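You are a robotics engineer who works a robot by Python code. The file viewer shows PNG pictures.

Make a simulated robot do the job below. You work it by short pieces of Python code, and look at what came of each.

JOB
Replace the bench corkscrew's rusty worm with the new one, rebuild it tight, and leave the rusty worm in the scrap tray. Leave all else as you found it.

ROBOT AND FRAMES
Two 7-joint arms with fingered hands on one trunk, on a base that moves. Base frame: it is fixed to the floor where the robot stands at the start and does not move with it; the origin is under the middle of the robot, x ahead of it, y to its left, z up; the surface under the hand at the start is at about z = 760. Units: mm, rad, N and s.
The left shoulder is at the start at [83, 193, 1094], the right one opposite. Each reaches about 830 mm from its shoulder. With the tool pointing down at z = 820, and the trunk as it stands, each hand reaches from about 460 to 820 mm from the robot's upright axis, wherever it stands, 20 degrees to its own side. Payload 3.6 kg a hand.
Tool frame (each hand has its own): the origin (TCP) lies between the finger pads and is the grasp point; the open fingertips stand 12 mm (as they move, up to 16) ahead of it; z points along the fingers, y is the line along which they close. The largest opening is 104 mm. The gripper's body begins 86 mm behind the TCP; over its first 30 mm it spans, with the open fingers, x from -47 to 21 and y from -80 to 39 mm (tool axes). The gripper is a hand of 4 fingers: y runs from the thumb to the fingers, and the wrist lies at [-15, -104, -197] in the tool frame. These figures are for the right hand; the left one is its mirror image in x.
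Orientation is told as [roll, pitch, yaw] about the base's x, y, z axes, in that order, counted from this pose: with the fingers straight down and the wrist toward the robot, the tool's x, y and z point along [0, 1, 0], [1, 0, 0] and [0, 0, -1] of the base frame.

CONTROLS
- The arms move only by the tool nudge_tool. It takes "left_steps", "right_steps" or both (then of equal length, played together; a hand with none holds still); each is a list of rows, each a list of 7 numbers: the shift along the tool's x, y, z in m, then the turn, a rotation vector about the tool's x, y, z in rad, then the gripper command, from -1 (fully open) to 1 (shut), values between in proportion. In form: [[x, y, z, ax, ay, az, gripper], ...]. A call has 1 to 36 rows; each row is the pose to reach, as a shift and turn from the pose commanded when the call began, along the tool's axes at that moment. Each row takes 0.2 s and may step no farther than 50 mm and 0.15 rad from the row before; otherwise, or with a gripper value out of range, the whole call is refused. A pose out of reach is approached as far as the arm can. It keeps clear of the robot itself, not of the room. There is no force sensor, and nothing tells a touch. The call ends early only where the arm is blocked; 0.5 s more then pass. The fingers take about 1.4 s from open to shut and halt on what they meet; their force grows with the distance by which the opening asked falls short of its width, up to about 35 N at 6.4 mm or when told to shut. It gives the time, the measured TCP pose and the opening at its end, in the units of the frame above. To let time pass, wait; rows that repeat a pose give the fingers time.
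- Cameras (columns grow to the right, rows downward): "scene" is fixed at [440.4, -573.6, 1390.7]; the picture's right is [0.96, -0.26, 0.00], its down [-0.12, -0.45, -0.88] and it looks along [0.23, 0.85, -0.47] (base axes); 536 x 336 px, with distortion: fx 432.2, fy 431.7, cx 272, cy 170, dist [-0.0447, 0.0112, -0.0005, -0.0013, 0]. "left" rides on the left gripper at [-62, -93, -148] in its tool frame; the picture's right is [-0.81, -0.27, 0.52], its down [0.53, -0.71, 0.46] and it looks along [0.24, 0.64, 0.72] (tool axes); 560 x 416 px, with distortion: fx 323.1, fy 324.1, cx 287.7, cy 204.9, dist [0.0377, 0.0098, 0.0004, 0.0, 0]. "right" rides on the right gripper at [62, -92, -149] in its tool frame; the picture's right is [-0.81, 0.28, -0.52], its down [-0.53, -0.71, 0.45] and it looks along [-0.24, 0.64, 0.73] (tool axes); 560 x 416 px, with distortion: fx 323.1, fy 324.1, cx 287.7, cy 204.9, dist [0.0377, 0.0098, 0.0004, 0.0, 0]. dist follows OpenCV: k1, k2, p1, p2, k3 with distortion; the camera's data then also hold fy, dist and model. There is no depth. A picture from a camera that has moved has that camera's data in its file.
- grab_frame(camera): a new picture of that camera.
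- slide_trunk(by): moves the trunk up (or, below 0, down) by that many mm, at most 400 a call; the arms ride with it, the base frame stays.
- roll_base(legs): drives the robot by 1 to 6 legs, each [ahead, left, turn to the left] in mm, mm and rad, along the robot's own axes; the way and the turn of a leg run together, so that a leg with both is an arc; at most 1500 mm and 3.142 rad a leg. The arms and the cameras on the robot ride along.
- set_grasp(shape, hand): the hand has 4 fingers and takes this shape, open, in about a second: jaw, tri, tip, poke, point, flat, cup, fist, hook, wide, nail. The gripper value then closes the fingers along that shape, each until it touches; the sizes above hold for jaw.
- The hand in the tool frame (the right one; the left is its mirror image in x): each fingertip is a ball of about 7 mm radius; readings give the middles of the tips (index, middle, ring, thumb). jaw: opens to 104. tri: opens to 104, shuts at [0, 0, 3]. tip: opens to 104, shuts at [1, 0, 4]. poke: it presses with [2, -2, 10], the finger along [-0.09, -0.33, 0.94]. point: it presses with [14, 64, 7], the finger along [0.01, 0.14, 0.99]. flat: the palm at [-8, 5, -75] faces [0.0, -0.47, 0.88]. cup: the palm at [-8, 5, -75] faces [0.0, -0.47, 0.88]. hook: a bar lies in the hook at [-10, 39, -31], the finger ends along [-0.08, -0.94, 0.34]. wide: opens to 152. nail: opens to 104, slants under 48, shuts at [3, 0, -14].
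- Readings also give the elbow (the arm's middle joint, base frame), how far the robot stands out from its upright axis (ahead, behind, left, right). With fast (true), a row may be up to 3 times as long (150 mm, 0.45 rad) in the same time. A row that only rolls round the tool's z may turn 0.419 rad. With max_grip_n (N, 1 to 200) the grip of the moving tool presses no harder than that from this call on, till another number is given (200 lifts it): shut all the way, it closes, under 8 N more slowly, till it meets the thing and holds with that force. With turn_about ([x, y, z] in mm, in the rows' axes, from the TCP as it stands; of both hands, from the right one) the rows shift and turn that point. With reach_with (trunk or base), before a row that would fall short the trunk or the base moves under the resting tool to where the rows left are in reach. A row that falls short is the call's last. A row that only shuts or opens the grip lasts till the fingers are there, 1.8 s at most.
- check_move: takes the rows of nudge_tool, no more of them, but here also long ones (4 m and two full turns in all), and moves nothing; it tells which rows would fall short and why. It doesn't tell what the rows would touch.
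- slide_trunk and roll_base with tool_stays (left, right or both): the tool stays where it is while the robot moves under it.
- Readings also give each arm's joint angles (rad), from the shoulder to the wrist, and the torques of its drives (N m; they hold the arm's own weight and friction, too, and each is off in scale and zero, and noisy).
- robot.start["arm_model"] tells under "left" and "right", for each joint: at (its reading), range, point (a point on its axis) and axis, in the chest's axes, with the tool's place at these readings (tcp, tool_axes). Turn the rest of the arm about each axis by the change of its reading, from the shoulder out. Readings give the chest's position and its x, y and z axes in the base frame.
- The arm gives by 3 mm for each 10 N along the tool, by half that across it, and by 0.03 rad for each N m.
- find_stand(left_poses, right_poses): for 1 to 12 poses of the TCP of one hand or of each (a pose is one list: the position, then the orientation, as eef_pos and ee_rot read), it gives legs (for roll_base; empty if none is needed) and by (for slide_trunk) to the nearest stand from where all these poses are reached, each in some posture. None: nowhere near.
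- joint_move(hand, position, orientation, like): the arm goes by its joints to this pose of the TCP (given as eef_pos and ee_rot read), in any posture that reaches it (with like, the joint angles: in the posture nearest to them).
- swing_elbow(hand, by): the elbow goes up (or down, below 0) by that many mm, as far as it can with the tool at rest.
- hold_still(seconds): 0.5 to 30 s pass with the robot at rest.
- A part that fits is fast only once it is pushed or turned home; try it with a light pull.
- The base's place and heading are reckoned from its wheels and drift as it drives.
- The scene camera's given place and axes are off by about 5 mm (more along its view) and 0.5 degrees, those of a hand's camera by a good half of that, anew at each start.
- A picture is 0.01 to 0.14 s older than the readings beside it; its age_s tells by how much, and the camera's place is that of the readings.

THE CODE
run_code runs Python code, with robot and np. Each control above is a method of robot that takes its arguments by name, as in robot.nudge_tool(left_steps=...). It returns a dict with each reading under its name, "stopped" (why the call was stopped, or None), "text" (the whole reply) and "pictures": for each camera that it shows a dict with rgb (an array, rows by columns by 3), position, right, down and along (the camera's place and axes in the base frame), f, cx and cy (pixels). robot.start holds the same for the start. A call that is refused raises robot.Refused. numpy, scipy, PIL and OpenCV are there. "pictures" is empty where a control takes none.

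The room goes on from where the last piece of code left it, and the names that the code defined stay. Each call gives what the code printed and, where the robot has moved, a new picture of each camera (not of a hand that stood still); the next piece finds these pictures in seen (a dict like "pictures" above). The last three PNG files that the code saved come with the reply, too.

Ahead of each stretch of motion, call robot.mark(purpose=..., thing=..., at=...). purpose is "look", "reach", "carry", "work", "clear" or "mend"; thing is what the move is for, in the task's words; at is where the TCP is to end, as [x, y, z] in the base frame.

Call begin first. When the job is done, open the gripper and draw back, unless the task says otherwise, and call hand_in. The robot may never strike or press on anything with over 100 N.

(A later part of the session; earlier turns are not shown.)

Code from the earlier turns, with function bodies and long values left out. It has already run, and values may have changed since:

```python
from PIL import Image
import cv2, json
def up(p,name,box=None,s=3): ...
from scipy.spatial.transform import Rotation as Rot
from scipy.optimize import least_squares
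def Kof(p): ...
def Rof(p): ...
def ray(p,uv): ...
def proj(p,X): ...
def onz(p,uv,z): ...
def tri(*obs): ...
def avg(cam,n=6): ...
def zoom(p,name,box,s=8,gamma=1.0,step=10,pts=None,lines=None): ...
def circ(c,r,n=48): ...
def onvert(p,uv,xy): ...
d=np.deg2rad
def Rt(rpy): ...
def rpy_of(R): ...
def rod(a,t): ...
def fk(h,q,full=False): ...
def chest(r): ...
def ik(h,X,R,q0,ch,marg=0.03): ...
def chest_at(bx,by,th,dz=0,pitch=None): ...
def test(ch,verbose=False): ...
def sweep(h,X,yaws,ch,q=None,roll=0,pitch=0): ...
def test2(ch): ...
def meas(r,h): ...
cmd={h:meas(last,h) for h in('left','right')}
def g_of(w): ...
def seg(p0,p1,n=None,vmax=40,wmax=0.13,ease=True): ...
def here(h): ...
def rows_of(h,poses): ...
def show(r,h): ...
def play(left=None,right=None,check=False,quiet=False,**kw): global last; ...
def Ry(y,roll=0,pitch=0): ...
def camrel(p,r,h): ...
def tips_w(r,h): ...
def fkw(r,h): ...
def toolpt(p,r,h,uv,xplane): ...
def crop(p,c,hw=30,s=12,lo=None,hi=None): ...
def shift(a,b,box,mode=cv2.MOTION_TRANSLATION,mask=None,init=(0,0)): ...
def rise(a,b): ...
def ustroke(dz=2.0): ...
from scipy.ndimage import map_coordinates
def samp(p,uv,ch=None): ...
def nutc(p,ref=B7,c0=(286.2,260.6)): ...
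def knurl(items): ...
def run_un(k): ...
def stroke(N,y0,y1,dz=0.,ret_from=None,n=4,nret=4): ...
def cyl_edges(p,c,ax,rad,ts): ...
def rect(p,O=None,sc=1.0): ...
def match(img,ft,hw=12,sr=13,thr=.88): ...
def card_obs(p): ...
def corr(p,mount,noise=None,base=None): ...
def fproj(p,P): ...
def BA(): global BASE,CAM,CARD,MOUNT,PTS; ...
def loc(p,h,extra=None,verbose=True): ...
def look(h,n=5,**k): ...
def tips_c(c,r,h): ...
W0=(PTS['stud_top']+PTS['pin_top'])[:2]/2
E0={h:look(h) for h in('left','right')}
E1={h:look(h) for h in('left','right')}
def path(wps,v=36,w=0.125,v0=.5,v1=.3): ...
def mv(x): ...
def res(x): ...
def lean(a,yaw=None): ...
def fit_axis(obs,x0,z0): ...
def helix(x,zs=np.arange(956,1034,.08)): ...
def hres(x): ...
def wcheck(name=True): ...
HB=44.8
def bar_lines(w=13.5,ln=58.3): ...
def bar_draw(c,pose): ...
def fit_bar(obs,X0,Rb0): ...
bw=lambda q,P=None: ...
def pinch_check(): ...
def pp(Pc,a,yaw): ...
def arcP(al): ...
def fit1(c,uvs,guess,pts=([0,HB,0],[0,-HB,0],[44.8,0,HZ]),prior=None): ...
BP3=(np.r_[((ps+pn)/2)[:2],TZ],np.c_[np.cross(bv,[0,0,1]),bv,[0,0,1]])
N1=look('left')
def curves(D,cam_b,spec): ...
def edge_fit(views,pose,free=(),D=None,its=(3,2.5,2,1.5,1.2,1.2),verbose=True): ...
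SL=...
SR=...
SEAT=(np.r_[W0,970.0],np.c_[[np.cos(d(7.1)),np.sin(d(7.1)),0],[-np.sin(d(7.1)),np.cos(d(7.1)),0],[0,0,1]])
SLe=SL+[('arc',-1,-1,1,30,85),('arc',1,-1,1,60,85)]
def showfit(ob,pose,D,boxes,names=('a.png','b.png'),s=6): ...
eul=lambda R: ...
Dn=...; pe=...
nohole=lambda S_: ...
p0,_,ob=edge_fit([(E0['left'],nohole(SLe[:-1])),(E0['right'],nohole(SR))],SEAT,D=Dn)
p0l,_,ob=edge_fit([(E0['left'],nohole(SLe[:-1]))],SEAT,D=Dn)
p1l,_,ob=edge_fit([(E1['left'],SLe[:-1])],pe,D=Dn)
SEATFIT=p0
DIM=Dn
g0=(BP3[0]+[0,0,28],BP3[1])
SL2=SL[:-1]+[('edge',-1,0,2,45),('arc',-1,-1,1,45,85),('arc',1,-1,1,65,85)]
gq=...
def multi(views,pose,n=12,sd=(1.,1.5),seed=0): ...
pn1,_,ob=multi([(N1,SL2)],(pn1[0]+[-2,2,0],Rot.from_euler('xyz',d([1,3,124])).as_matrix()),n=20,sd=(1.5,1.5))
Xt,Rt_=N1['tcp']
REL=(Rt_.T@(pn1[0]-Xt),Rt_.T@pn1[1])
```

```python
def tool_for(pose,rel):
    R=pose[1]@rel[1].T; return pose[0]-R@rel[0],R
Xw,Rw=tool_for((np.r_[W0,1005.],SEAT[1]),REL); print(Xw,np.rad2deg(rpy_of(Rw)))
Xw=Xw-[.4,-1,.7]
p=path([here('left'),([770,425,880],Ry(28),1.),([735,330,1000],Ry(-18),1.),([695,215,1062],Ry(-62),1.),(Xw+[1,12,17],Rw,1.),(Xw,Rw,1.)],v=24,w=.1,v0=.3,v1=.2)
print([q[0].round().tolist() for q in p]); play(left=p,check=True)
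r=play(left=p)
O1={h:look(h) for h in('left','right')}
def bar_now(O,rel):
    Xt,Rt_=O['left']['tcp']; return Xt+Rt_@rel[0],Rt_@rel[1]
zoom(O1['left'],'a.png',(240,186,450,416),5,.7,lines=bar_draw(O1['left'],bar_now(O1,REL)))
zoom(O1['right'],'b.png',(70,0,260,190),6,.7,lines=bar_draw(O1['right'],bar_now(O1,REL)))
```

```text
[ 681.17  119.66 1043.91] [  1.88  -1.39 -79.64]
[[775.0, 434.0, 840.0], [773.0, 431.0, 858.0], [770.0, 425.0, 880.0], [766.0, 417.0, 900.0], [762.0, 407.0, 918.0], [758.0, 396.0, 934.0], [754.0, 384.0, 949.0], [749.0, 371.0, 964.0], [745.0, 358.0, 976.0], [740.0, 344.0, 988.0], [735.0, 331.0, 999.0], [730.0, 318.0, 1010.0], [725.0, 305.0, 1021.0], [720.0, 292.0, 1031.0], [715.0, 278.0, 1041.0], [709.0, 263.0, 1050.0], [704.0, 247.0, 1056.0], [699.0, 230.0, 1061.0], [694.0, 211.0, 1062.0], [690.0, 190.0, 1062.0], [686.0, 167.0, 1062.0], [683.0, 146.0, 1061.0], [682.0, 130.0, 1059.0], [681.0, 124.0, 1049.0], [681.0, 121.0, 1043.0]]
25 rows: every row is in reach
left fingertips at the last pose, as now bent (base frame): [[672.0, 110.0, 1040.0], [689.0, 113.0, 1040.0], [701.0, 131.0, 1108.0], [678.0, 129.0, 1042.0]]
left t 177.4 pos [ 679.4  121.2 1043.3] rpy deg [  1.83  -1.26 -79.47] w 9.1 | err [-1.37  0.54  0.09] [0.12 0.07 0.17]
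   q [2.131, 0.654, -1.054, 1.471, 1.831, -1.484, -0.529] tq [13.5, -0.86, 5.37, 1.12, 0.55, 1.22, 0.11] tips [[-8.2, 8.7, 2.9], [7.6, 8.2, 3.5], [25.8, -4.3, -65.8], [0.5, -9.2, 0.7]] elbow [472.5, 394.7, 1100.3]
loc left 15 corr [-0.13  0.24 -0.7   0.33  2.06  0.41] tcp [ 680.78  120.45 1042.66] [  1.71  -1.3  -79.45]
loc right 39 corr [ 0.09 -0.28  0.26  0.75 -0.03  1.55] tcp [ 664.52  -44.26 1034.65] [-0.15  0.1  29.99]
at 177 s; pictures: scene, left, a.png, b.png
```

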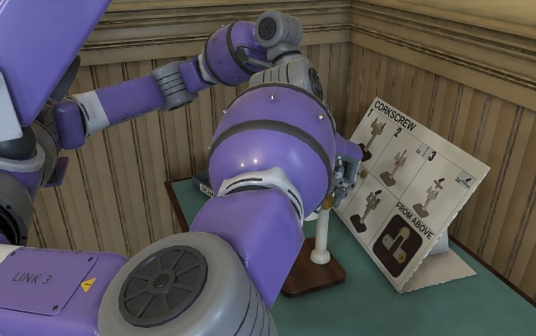

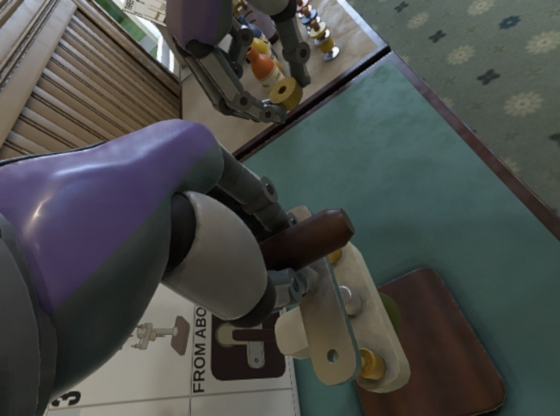

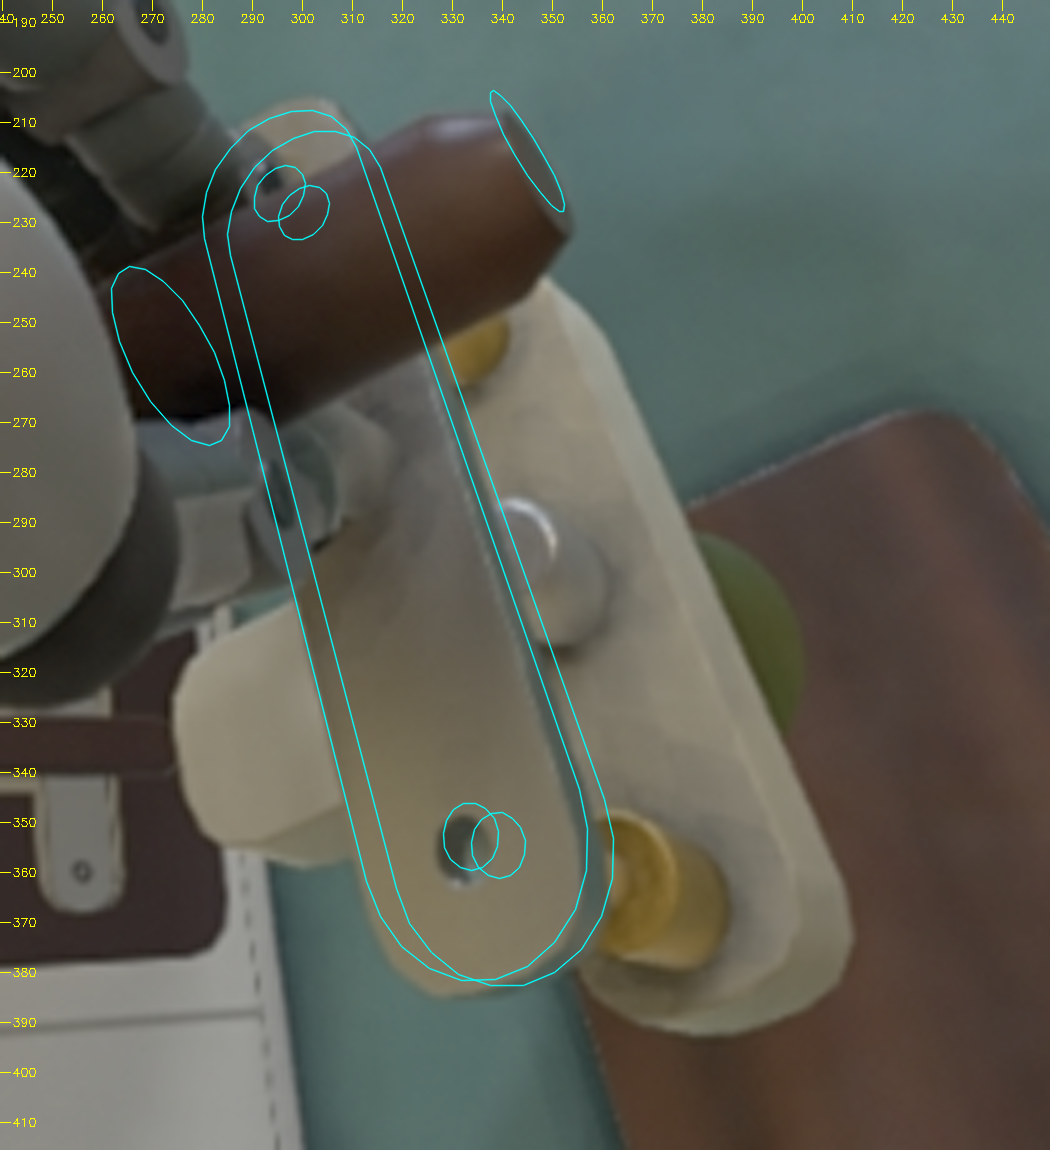

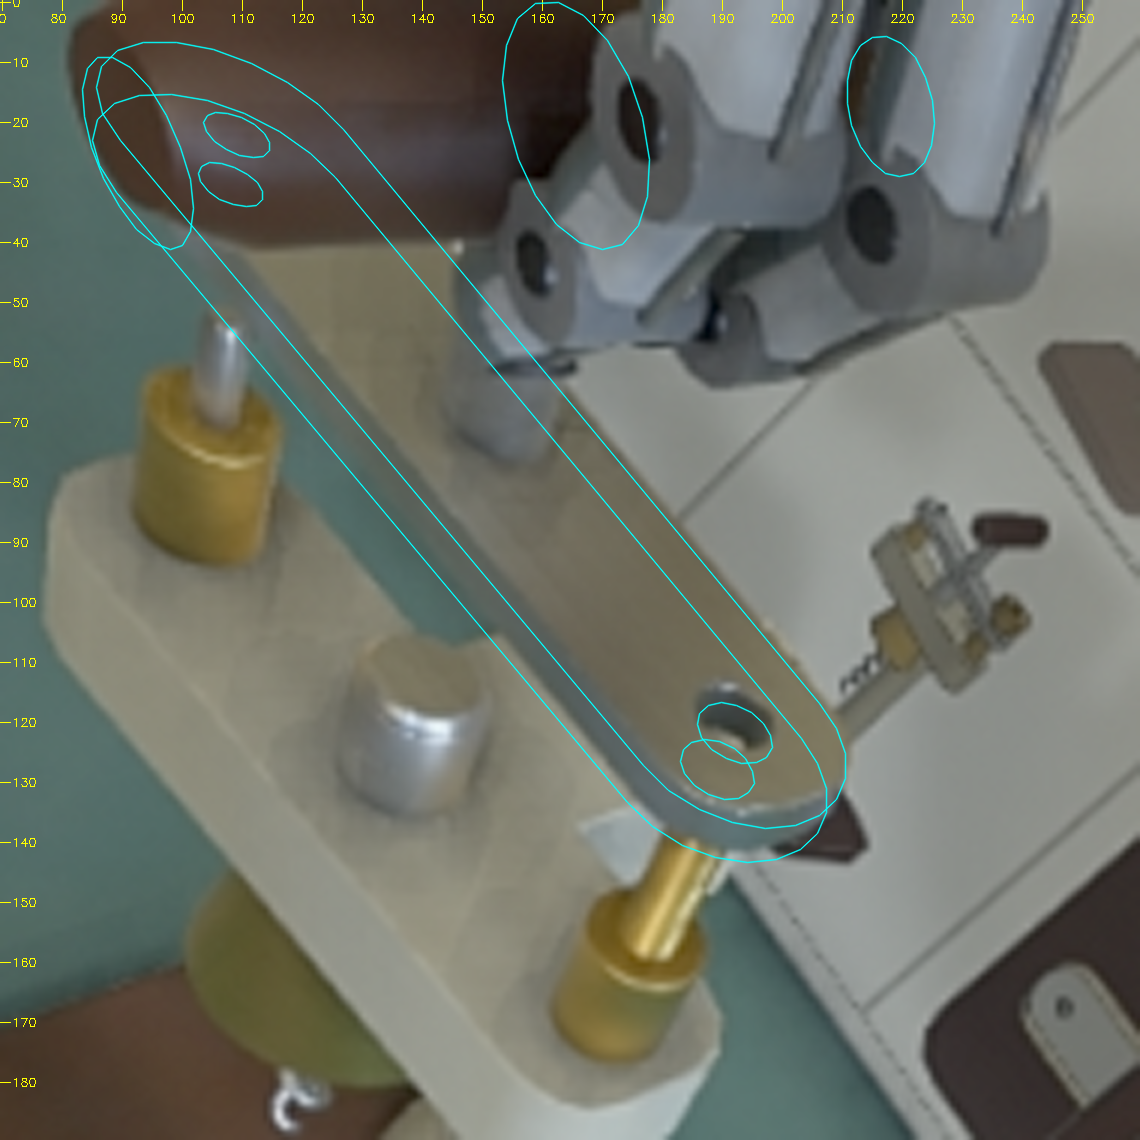

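```python
import inspect
p0=bar_now(O1,REL); print(p0[0],eul(p0[1]))
pose,D,ob=multi([(O1['left'],SL2),(O1['right'],SR)],p0,n=20)
print(pose[0],eul(pose[1]))
showfit(ob,pose,D,[(270,200,420,400),(70,0,260,150)])
Image.fromarray(np.hstack([O1['left']['rgb'],O1['right']['rgb']]).astype(np.uint8)).save('c.png')
```

```text
[ 679.59  118.47 1003.75] [0.09 0.18 7.29]
score 104.3
rms 0.27 n 166 sd mm [0.03 0.05 0.05] deg [0.07 0.07 0.04] {}
[ 679.64  118.97 1005.08] [-1.75  0.62  5.88]
at 177 s; pictures: a.png, b.png, c.png
```

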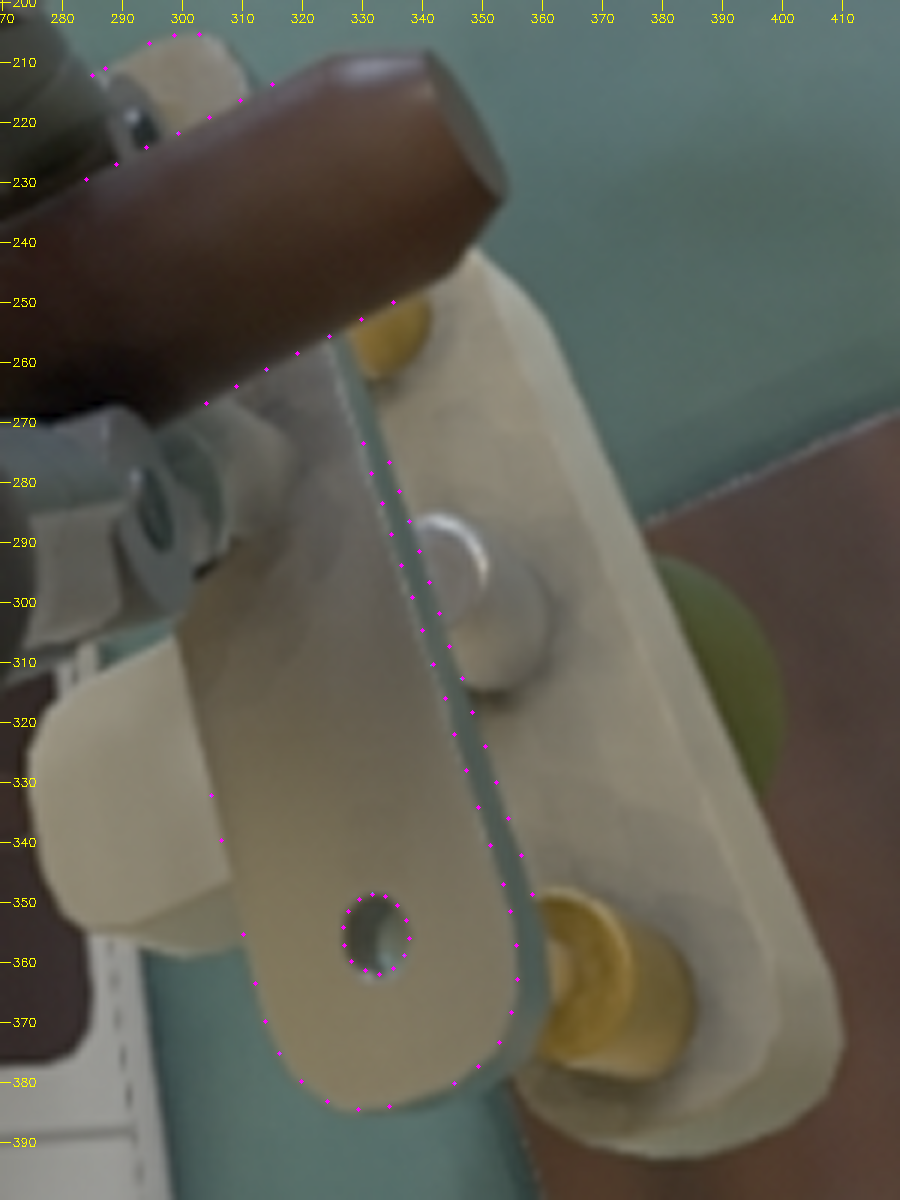

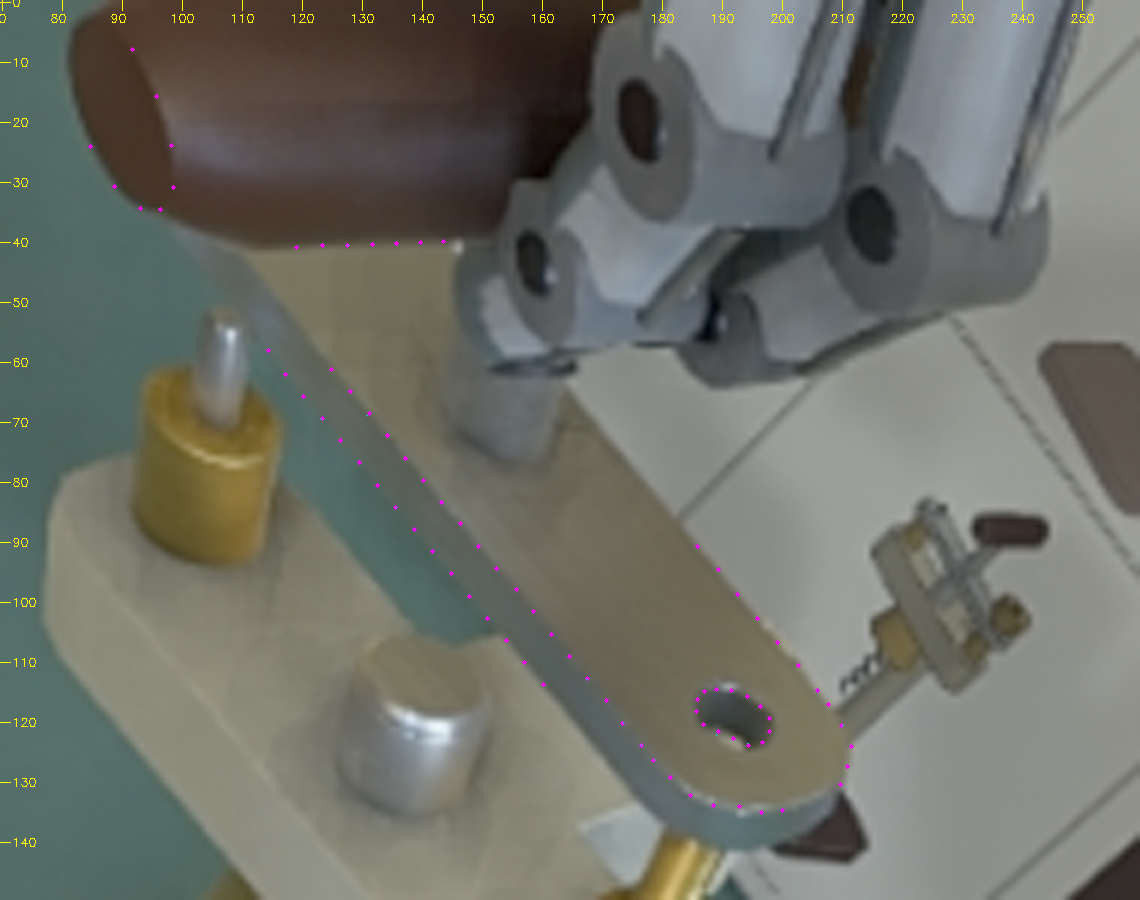

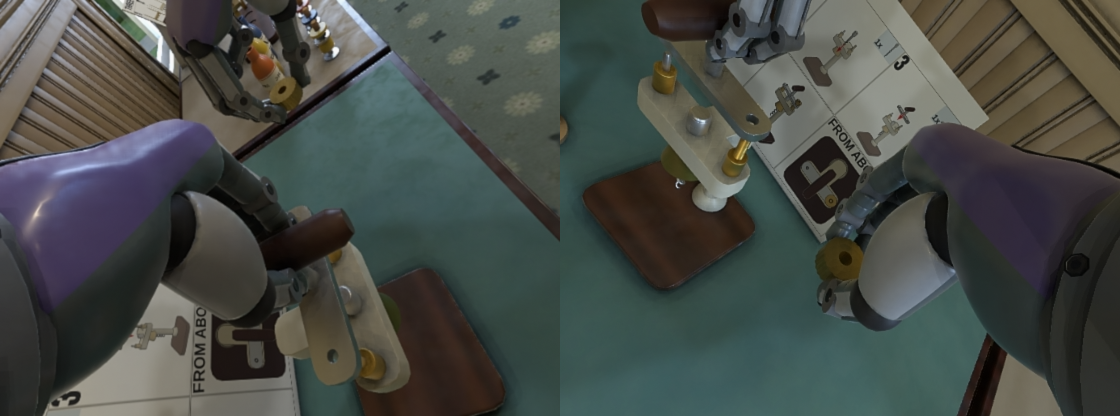

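```python
TG=(np.array([680.2,117.9,970.]),Rot.from_euler('xyz',[-0.3,0.6,7.2],degrees=True).as_matrix())
print(eul(TG[1]))
Xt,Rt_=O1['left']['tcp']; REL=(Rt_.T@(pose[0]-Xt),Rt_.T@pose[1]); print(REL[0])
def cmd_for(pose,tgt):
    dR=tgt[1]@pose[1].T; X,R=cmd['left']; return tgt[0]+dR@(X-pose[0]),dR@R
Xn,Rn=cmd_for(pose,(TG[0]+[0,0,29.],TG[1])); print(Xn,np.rad2deg(rpy_of(Rn)))
robot.mark(purpose='carry',thing='handle bar',at=[float(v) for v in Xn-[0,0,29]])
p0_=here('left'); p1_=(Xn,Rn,1.)
r=play(left=seg(p0_,p1_,3))
O2={h:look(h) for h in('left','right')}
p0=bar_now(O2,REL); print(p0[0],eul(p0[1]))
pose,D,ob=multi([(O2['left'],SL2),(O2['right'],SR)],p0,n=20)
print(pose[0],eul(pose[1]))
def holes(pose): return [pose[0]+pose[1]@np.array([0,s*44.6,0]) for s in(-1,1)]
print(holes(pose),holes(SEATFIT))
showfit(ob,pose,D,[(270,200,420,400),(70,0,260,190)])
```

```text
[-0.3  0.6  7.2]
[-2.51  0.39 37.54]
[ 681.4   118.66 1037.16] [  2.02   0.05 -78.34]
left t 178.4 pos [ 679.3  118.4 1035.5] rpy deg [  2.01  -0.06 -78.38] w 9.1 | err [-2.1  -0.26 -1.66] [-0.11 -0.01 -0.04]
   q [2.128, 0.651, -1.068, 1.491, 1.805, -1.475, -0.499] tq [13.28, -1.75, 5.25, 0.35, 0.54, 1.21, 0.13] tips [[-8.2, 8.7, 2.9], [7.6, 8.2, 3.5], [25.8, -4.3, -65.8], [0.5, -9.2, 0.7]] elbow [473.7, 390.3, 1097.7]
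loc left 13 corr [-0.17  0.7  -0.24  0.63  2.09  1.18] tcp [ 680.58  117.88 1035.57] [  1.94  -0.08 -78.39]
loc right 38 corr [ 0.22 -0.21  0.38  0.72  0.27  1.36] tcp [ 664.51  -44.13 1034.74] [-0.14  0.12 29.98]
[679.45 117.19 997.96] [-0.52  0.49  6.96]
score 106.7
rms 0.29 n 174 sd mm [0.04 0.05 0.06] deg [0.07 0.07 0.05] {}
[679.47 117.22 997.98] [-0.5   0.43  6.96]
[array([684.88,  72.95, 998.37]), array([674.06, 161.49, 997.59])] [array([685.95,  73.94, 969.89]), array([674.57, 162.41, 969.33])]
at 178 s; pictures: scene, left, a.png, b.png
```

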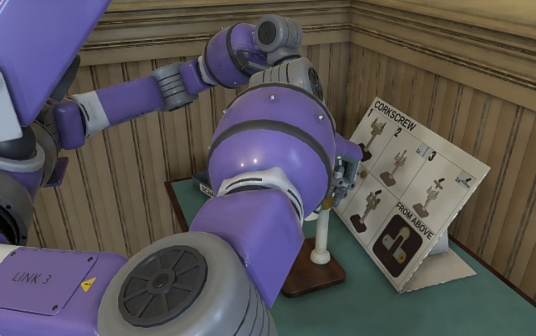

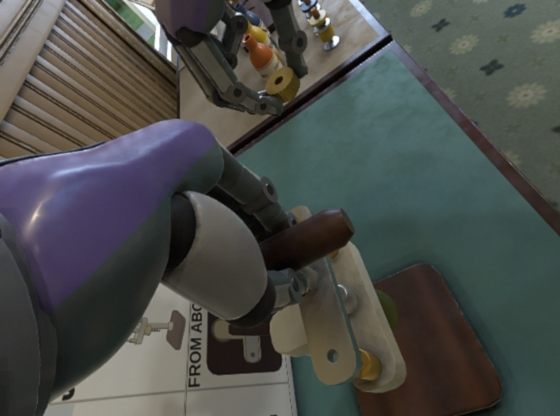

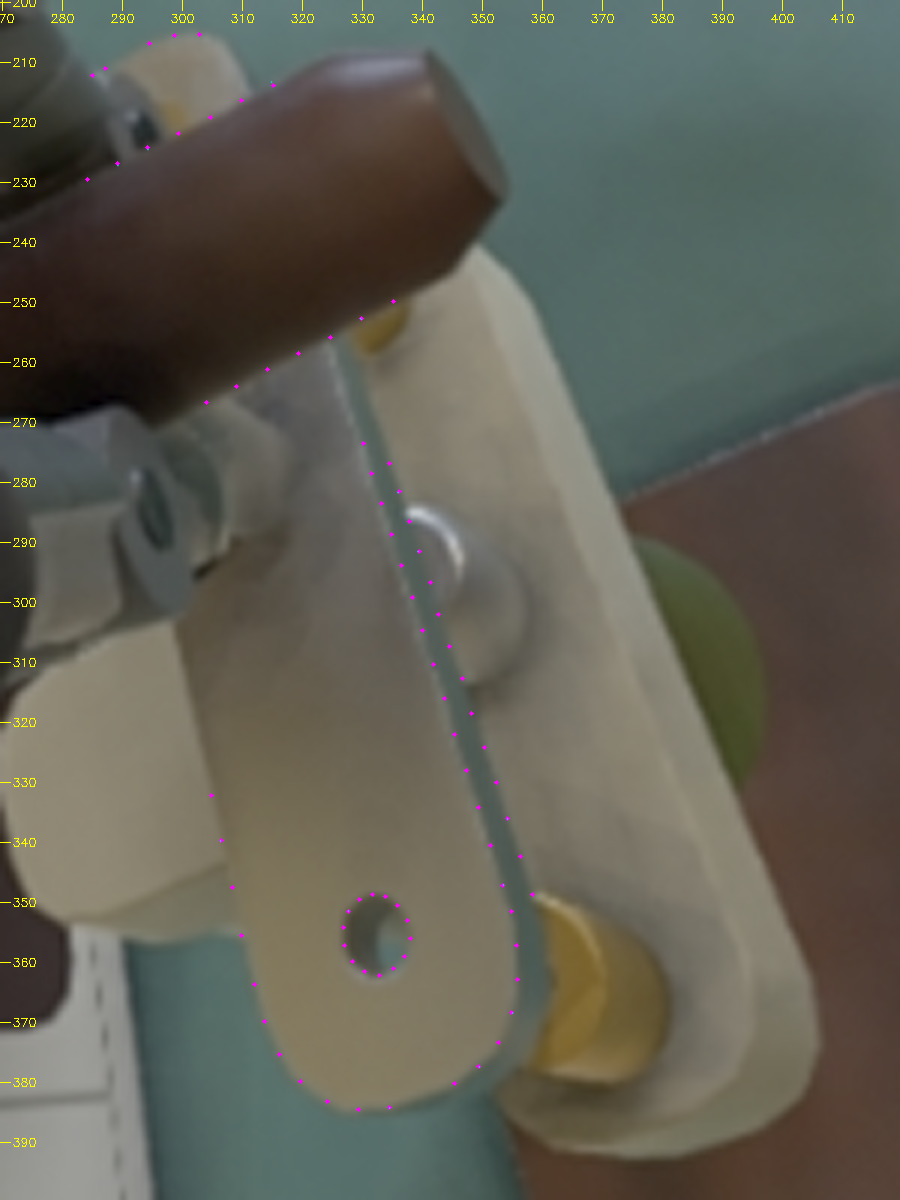

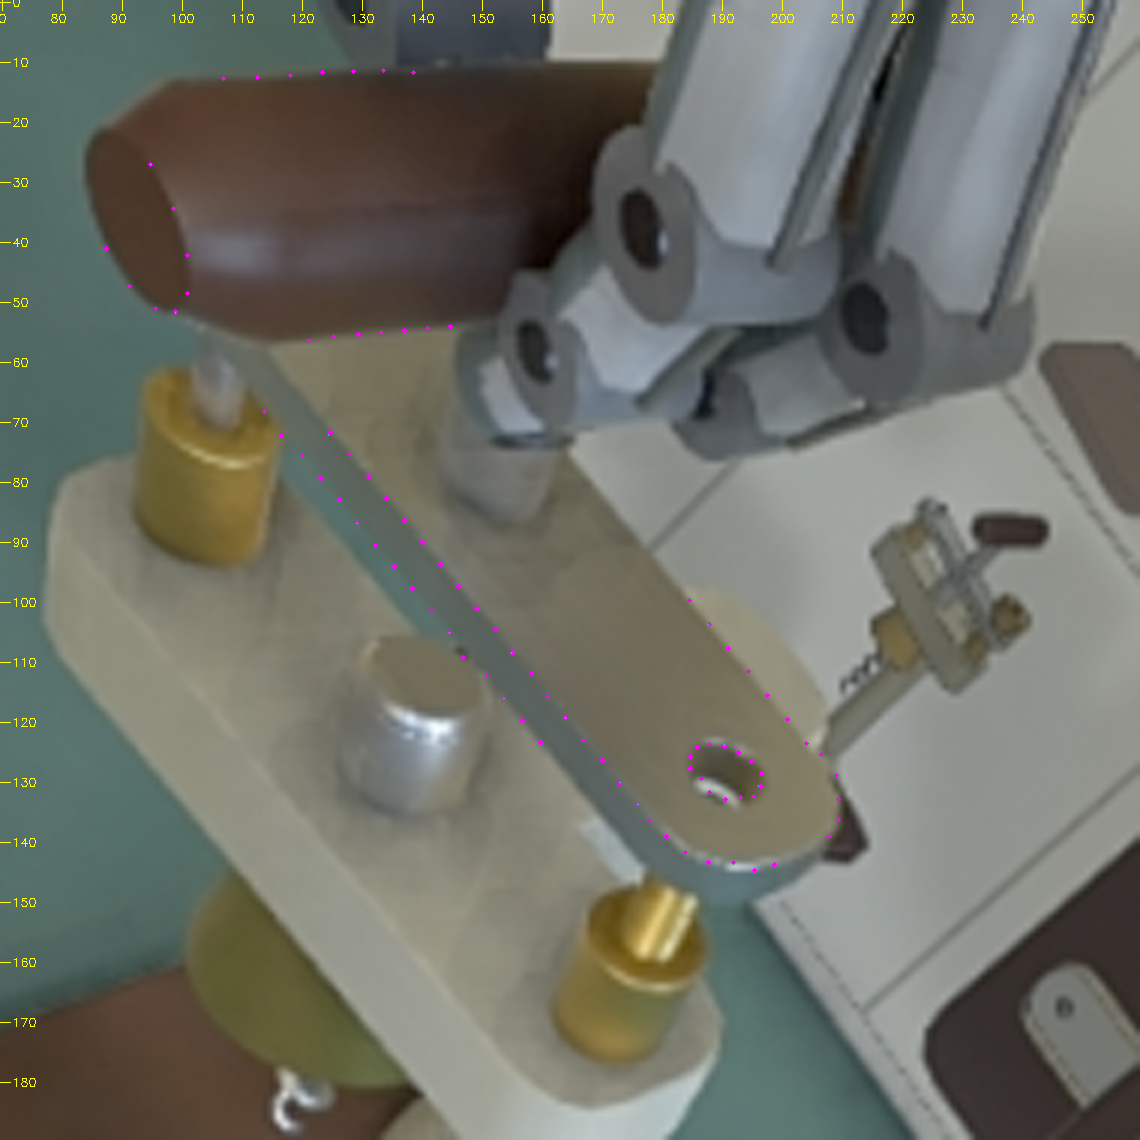

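```python
Xn,Rn=cmd_for(pose,(TG[0]+[0,0,27.5],TG[1])); print(Xn,np.rad2deg(rpy_of(Rn)))
rows=[(Xn,Rn,1.),(Xn-[0,0,1.5],Rn,1.),(Xn-[0,0,4],Rn,1.),(Xn-[0,0,7],Rn,1.),(Xn-[0,0,9.5],Rn,1.)]
r=play(left=rows)
def obs(rel=None,boxes=[(270,200,420,400),(70,0,260,190)]):
    global pose,ob,D
    O={h:look(h) for h in('left','right')}
    p0=bar_now(O,REL); print('pred',p0[0],eul(p0[1]))
    pose,D,ob=multi([(O['left'],SL2),(O['right'],SR)],p0,n=14)
    print('fit',pose[0],eul(pose[1])); print(holes(pose))
    showfit(ob,pose,D,boxes); return O
O3=obs()
```

```text
[ 682.26  119.23 1036.68] [  1.86   0.26 -78.11]
left t 179.9 pos [ 679.7  119.  1027.7] rpy deg [  1.89   0.52 -78.09] w 9.1 | err [-2.56 -0.23  0.52] [0.26 0.02 0.01]
   q [2.114, 0.654, -1.073, 1.501, 1.791, -1.468, -0.496] tq [13.42, -0.99, 5.24, 0.25, 0.56, 0.9, 0.14] tips [[-8.2, 8.7, 2.9], [7.6, 8.2, 3.5], [25.8, -4.3, -65.8], [0.5, -9.2, 0.7]] elbow [471.6, 390.1, 1096.9]
loc left 13 corr [-0.58 -0.56 -0.67 -1.9   3.06 -0.53] tcp [ 681.04  118.85 1027.25] [  1.83   0.46 -78.09]
loc right 39 corr [ 0.07 -0.28  0.26  0.81  0.06  1.61] tcp [ 664.57  -44.35 1034.63] [-0.14  0.11 29.99]
pred [679.77 118.49 989.64] [0.01 0.64 7.26]
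score 116.7
rms 0.26 n 174 sd mm [0.03 0.04 0.05] deg [0.06 0.07 0.04] {}
fit [679.7  118.3  989.47] [-0.1   0.64  7.24]
[array([685.32,  74.06, 989.55]), array([674.08, 162.55, 989.39])]
at 180 s; pictures: scene, left, a.png, b.png
```

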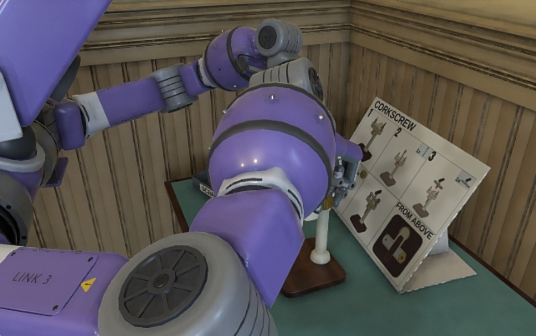

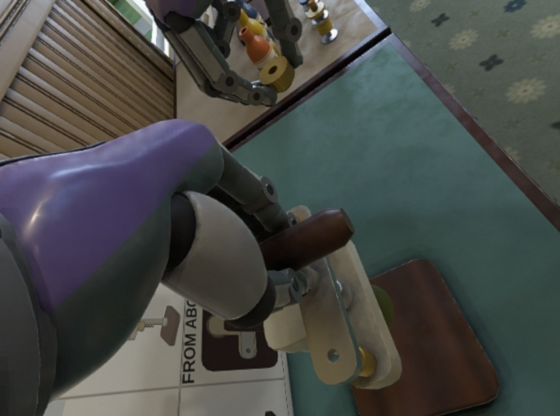

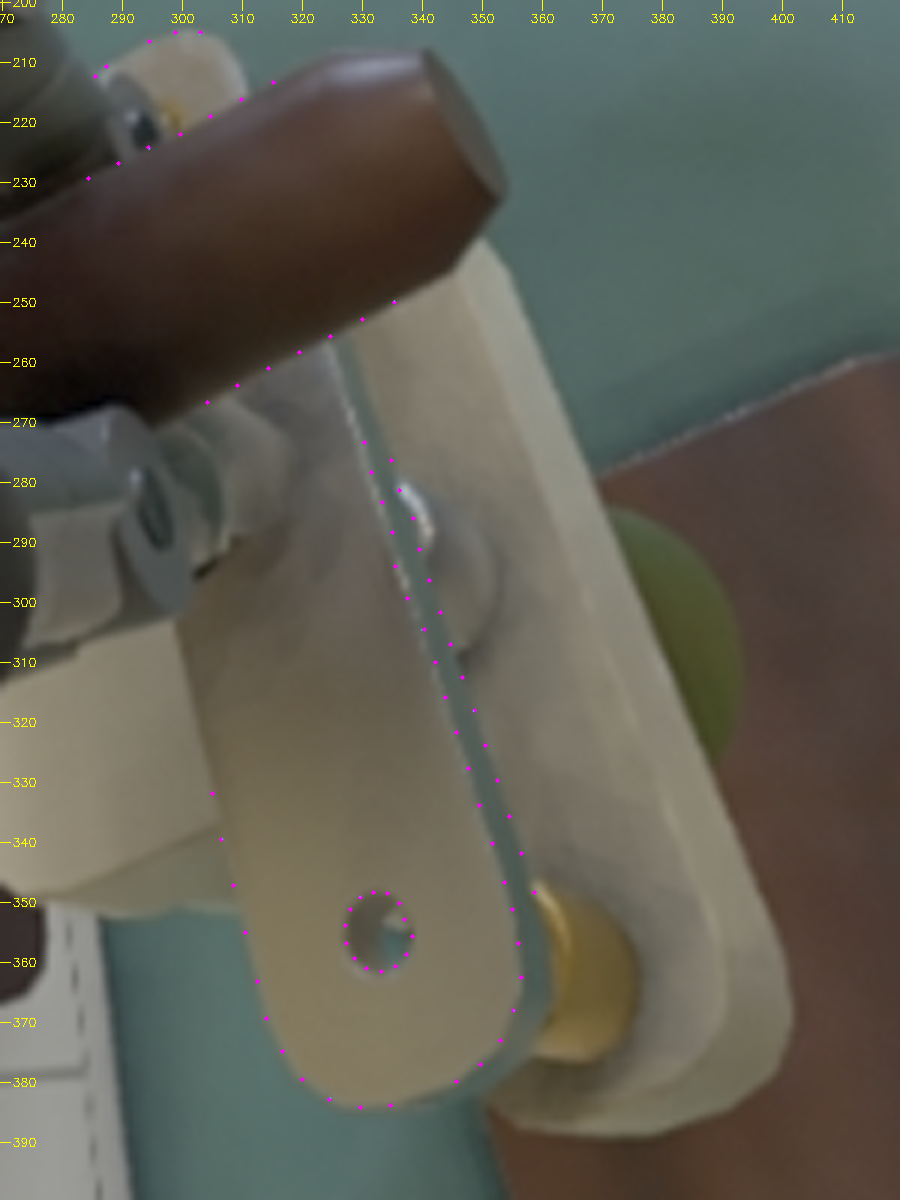

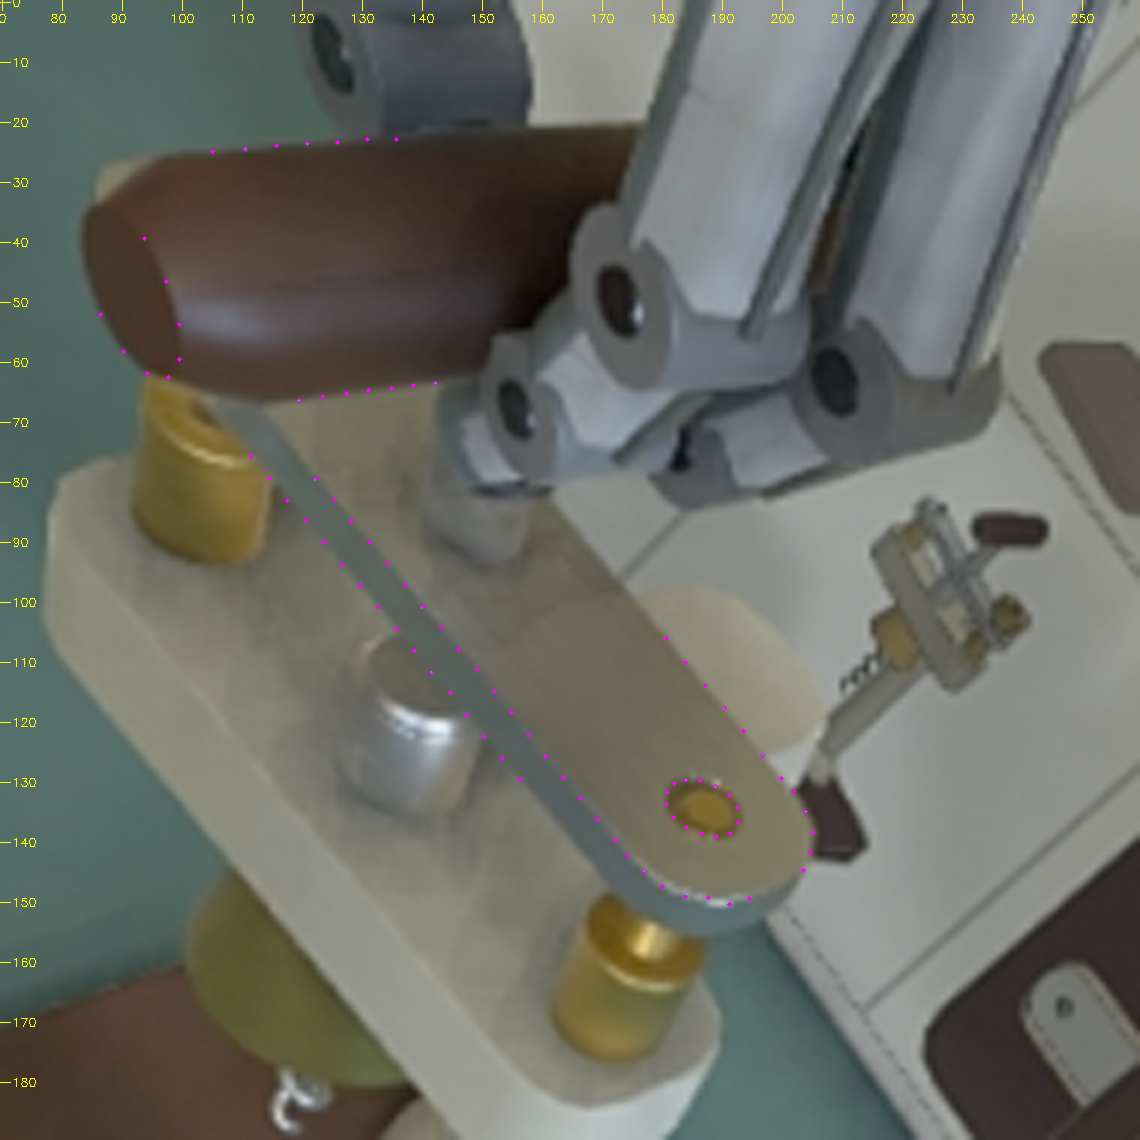

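```python
X,R=cmd['left']
rows=[(X+[.2,-.2,-z],R,1.) for z in(2.5,5,8,11.5)]
r=play(left=rows)
O4=obs(boxes=[(270,200,420,400),(70,10,260,200)])
```

```text
left t 181.2 pos [ 681.3  118.3 1017.2] rpy deg [  1.89   0.52 -78.09] w 9.0 | err [-1.16 -0.73  1.52] [0.26 0.02 0.01]
   q [2.091, 0.66, -1.077, 1.513, 1.778, -1.452, -0.499] tq [13.67, -0.93, 5.58, 1.05, 0.54, 1.08, 0.18] tips [[-8.2, 8.7, 2.9], [7.6, 8.2, 3.5], [25.8, -4.3, -65.8], [0.5, -9.2, 0.7]] elbow [469.9, 394.5, 1090.1]
loc left 13 corr [-0.13  0.08 -0.09 -0.1   1.75  0.66] tcp [ 680.92  118.49 1016.84] [  1.84   0.45 -78.15]
loc right 39 corr [-0.14  0.48  0.18 -0.22 -0.38  0.27] tcp [ 664.33  -43.79 1034.62] [-0.2   0.11 29.91]
pred [679.65 118.13 979.23] [0.   0.64 7.2 ]
score 97.6
rms 0.30 n 173 sd mm [0.04 0.05 0.07] deg [0.08 0.08 0.05] {}
fit [679.63 118.1  978.9 ] [0.17 0.97 7.16]
[array([685.18,  73.85, 978.76]), array([674.07, 162.36, 979.03])]
at 181 s; pictures: scene, left, a.png, b.png
```

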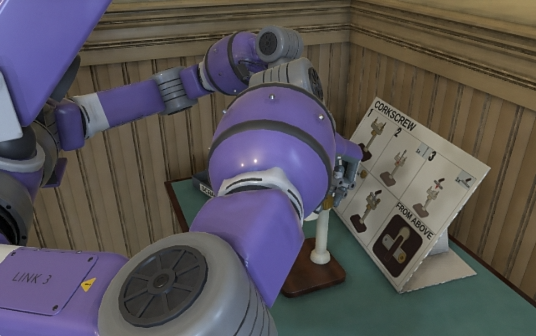

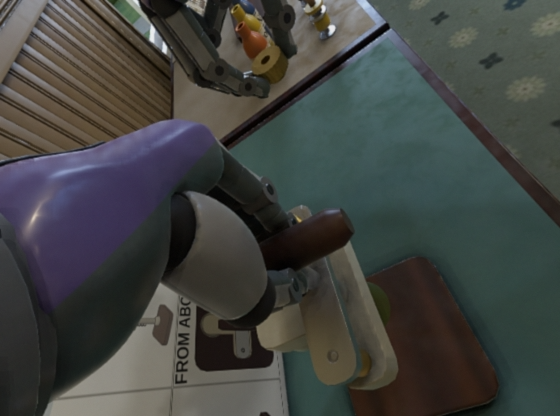

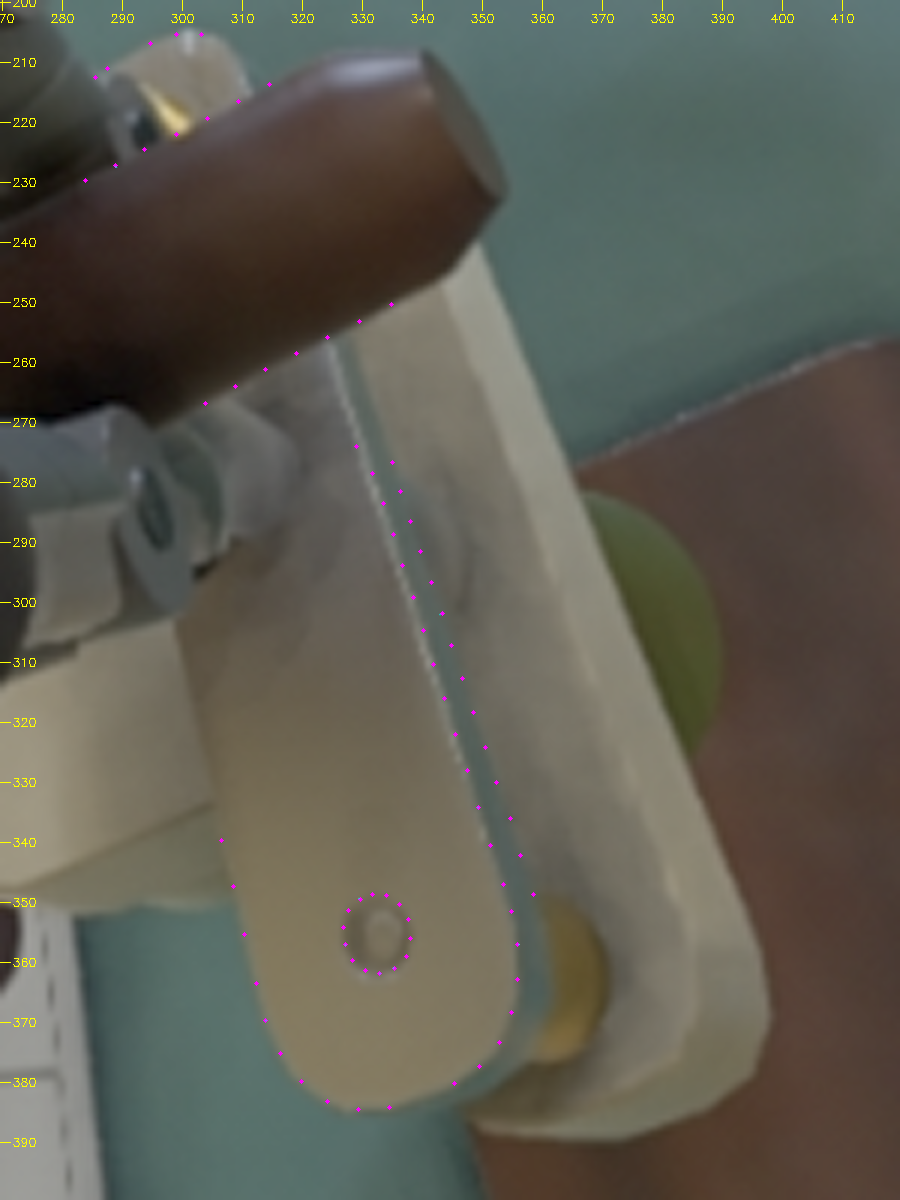

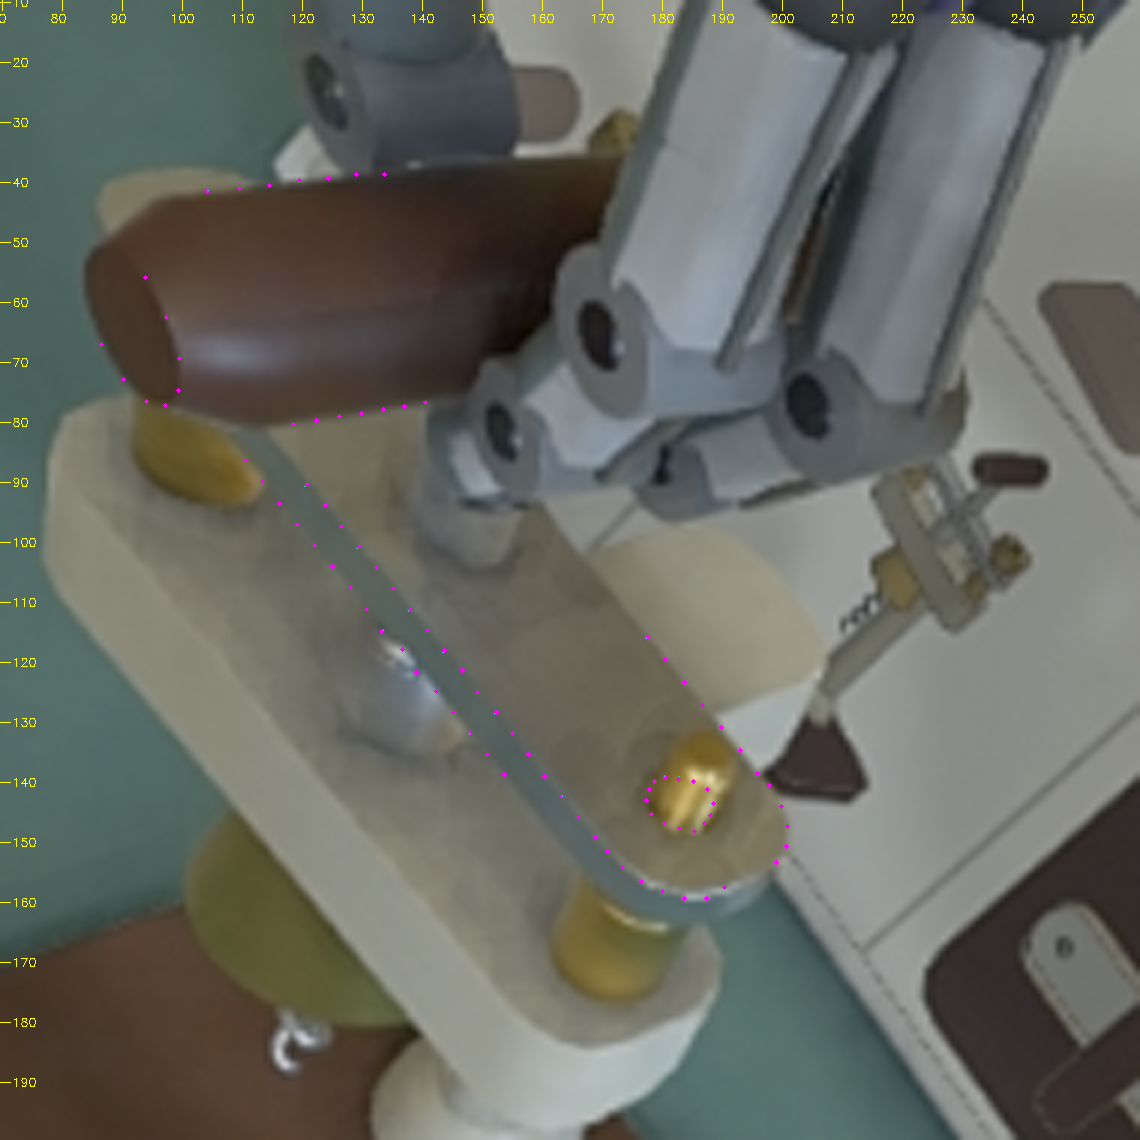

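```python
X,R=cmd['left']
rows=[(X+[0,0,-z],R,1.) for z in(3.5,7,9.5,11.)]
r=play(left=rows)
O5=obs(boxes=[(270,200,420,400),(70,10,260,200)])
```

```text
left t 182.2 pos [ 680.2  118.6 1006.7] rpy deg [  2.12   0.23 -78.21] w 9.2 | err [-2.26 -0.43  2.02] [ 0.02 -0.26 -0.1 ]
   q [2.068, 0.668, -1.077, 1.529, 1.77, -1.435, -0.504] tq [11.52, 0.13, 4.59, 0.43, 0.14, 0.37, 0.02] tips [[-7.8, 7.1, 3.1], [8.4, 8.0, 2.3], [25.8, -4.3, -65.8], [0.5, -9.2, 0.7]] elbow [469.4, 394.2, 1087.7]
loc left 10 corr [-0.18  0.05 -0.21  0.51  2.18 -0.06] tcp [ 680.89  118.12 1006.81] [  2.03   0.29 -78.11]
loc right 38 corr [-0.06  0.12  0.07  0.23 -0.49  1.13] tcp [ 664.09  -44.09 1034.76] [-0.19  0.07 29.96]
pred [679.77 117.69 969.2 ] [-0.14  0.43  7.23]
score 93.9
rms 0.31 n 169 sd mm [0.04 0.06 0.07] deg [0.08 0.09 0.06] {}
fit [679.61 118.19 969.76] [-0.04  0.63  7.47]
[array([685.41,  73.96, 969.79]), array([673.81, 162.41, 969.72])]
at 182 s; pictures: scene, left, a.png, b.png
```

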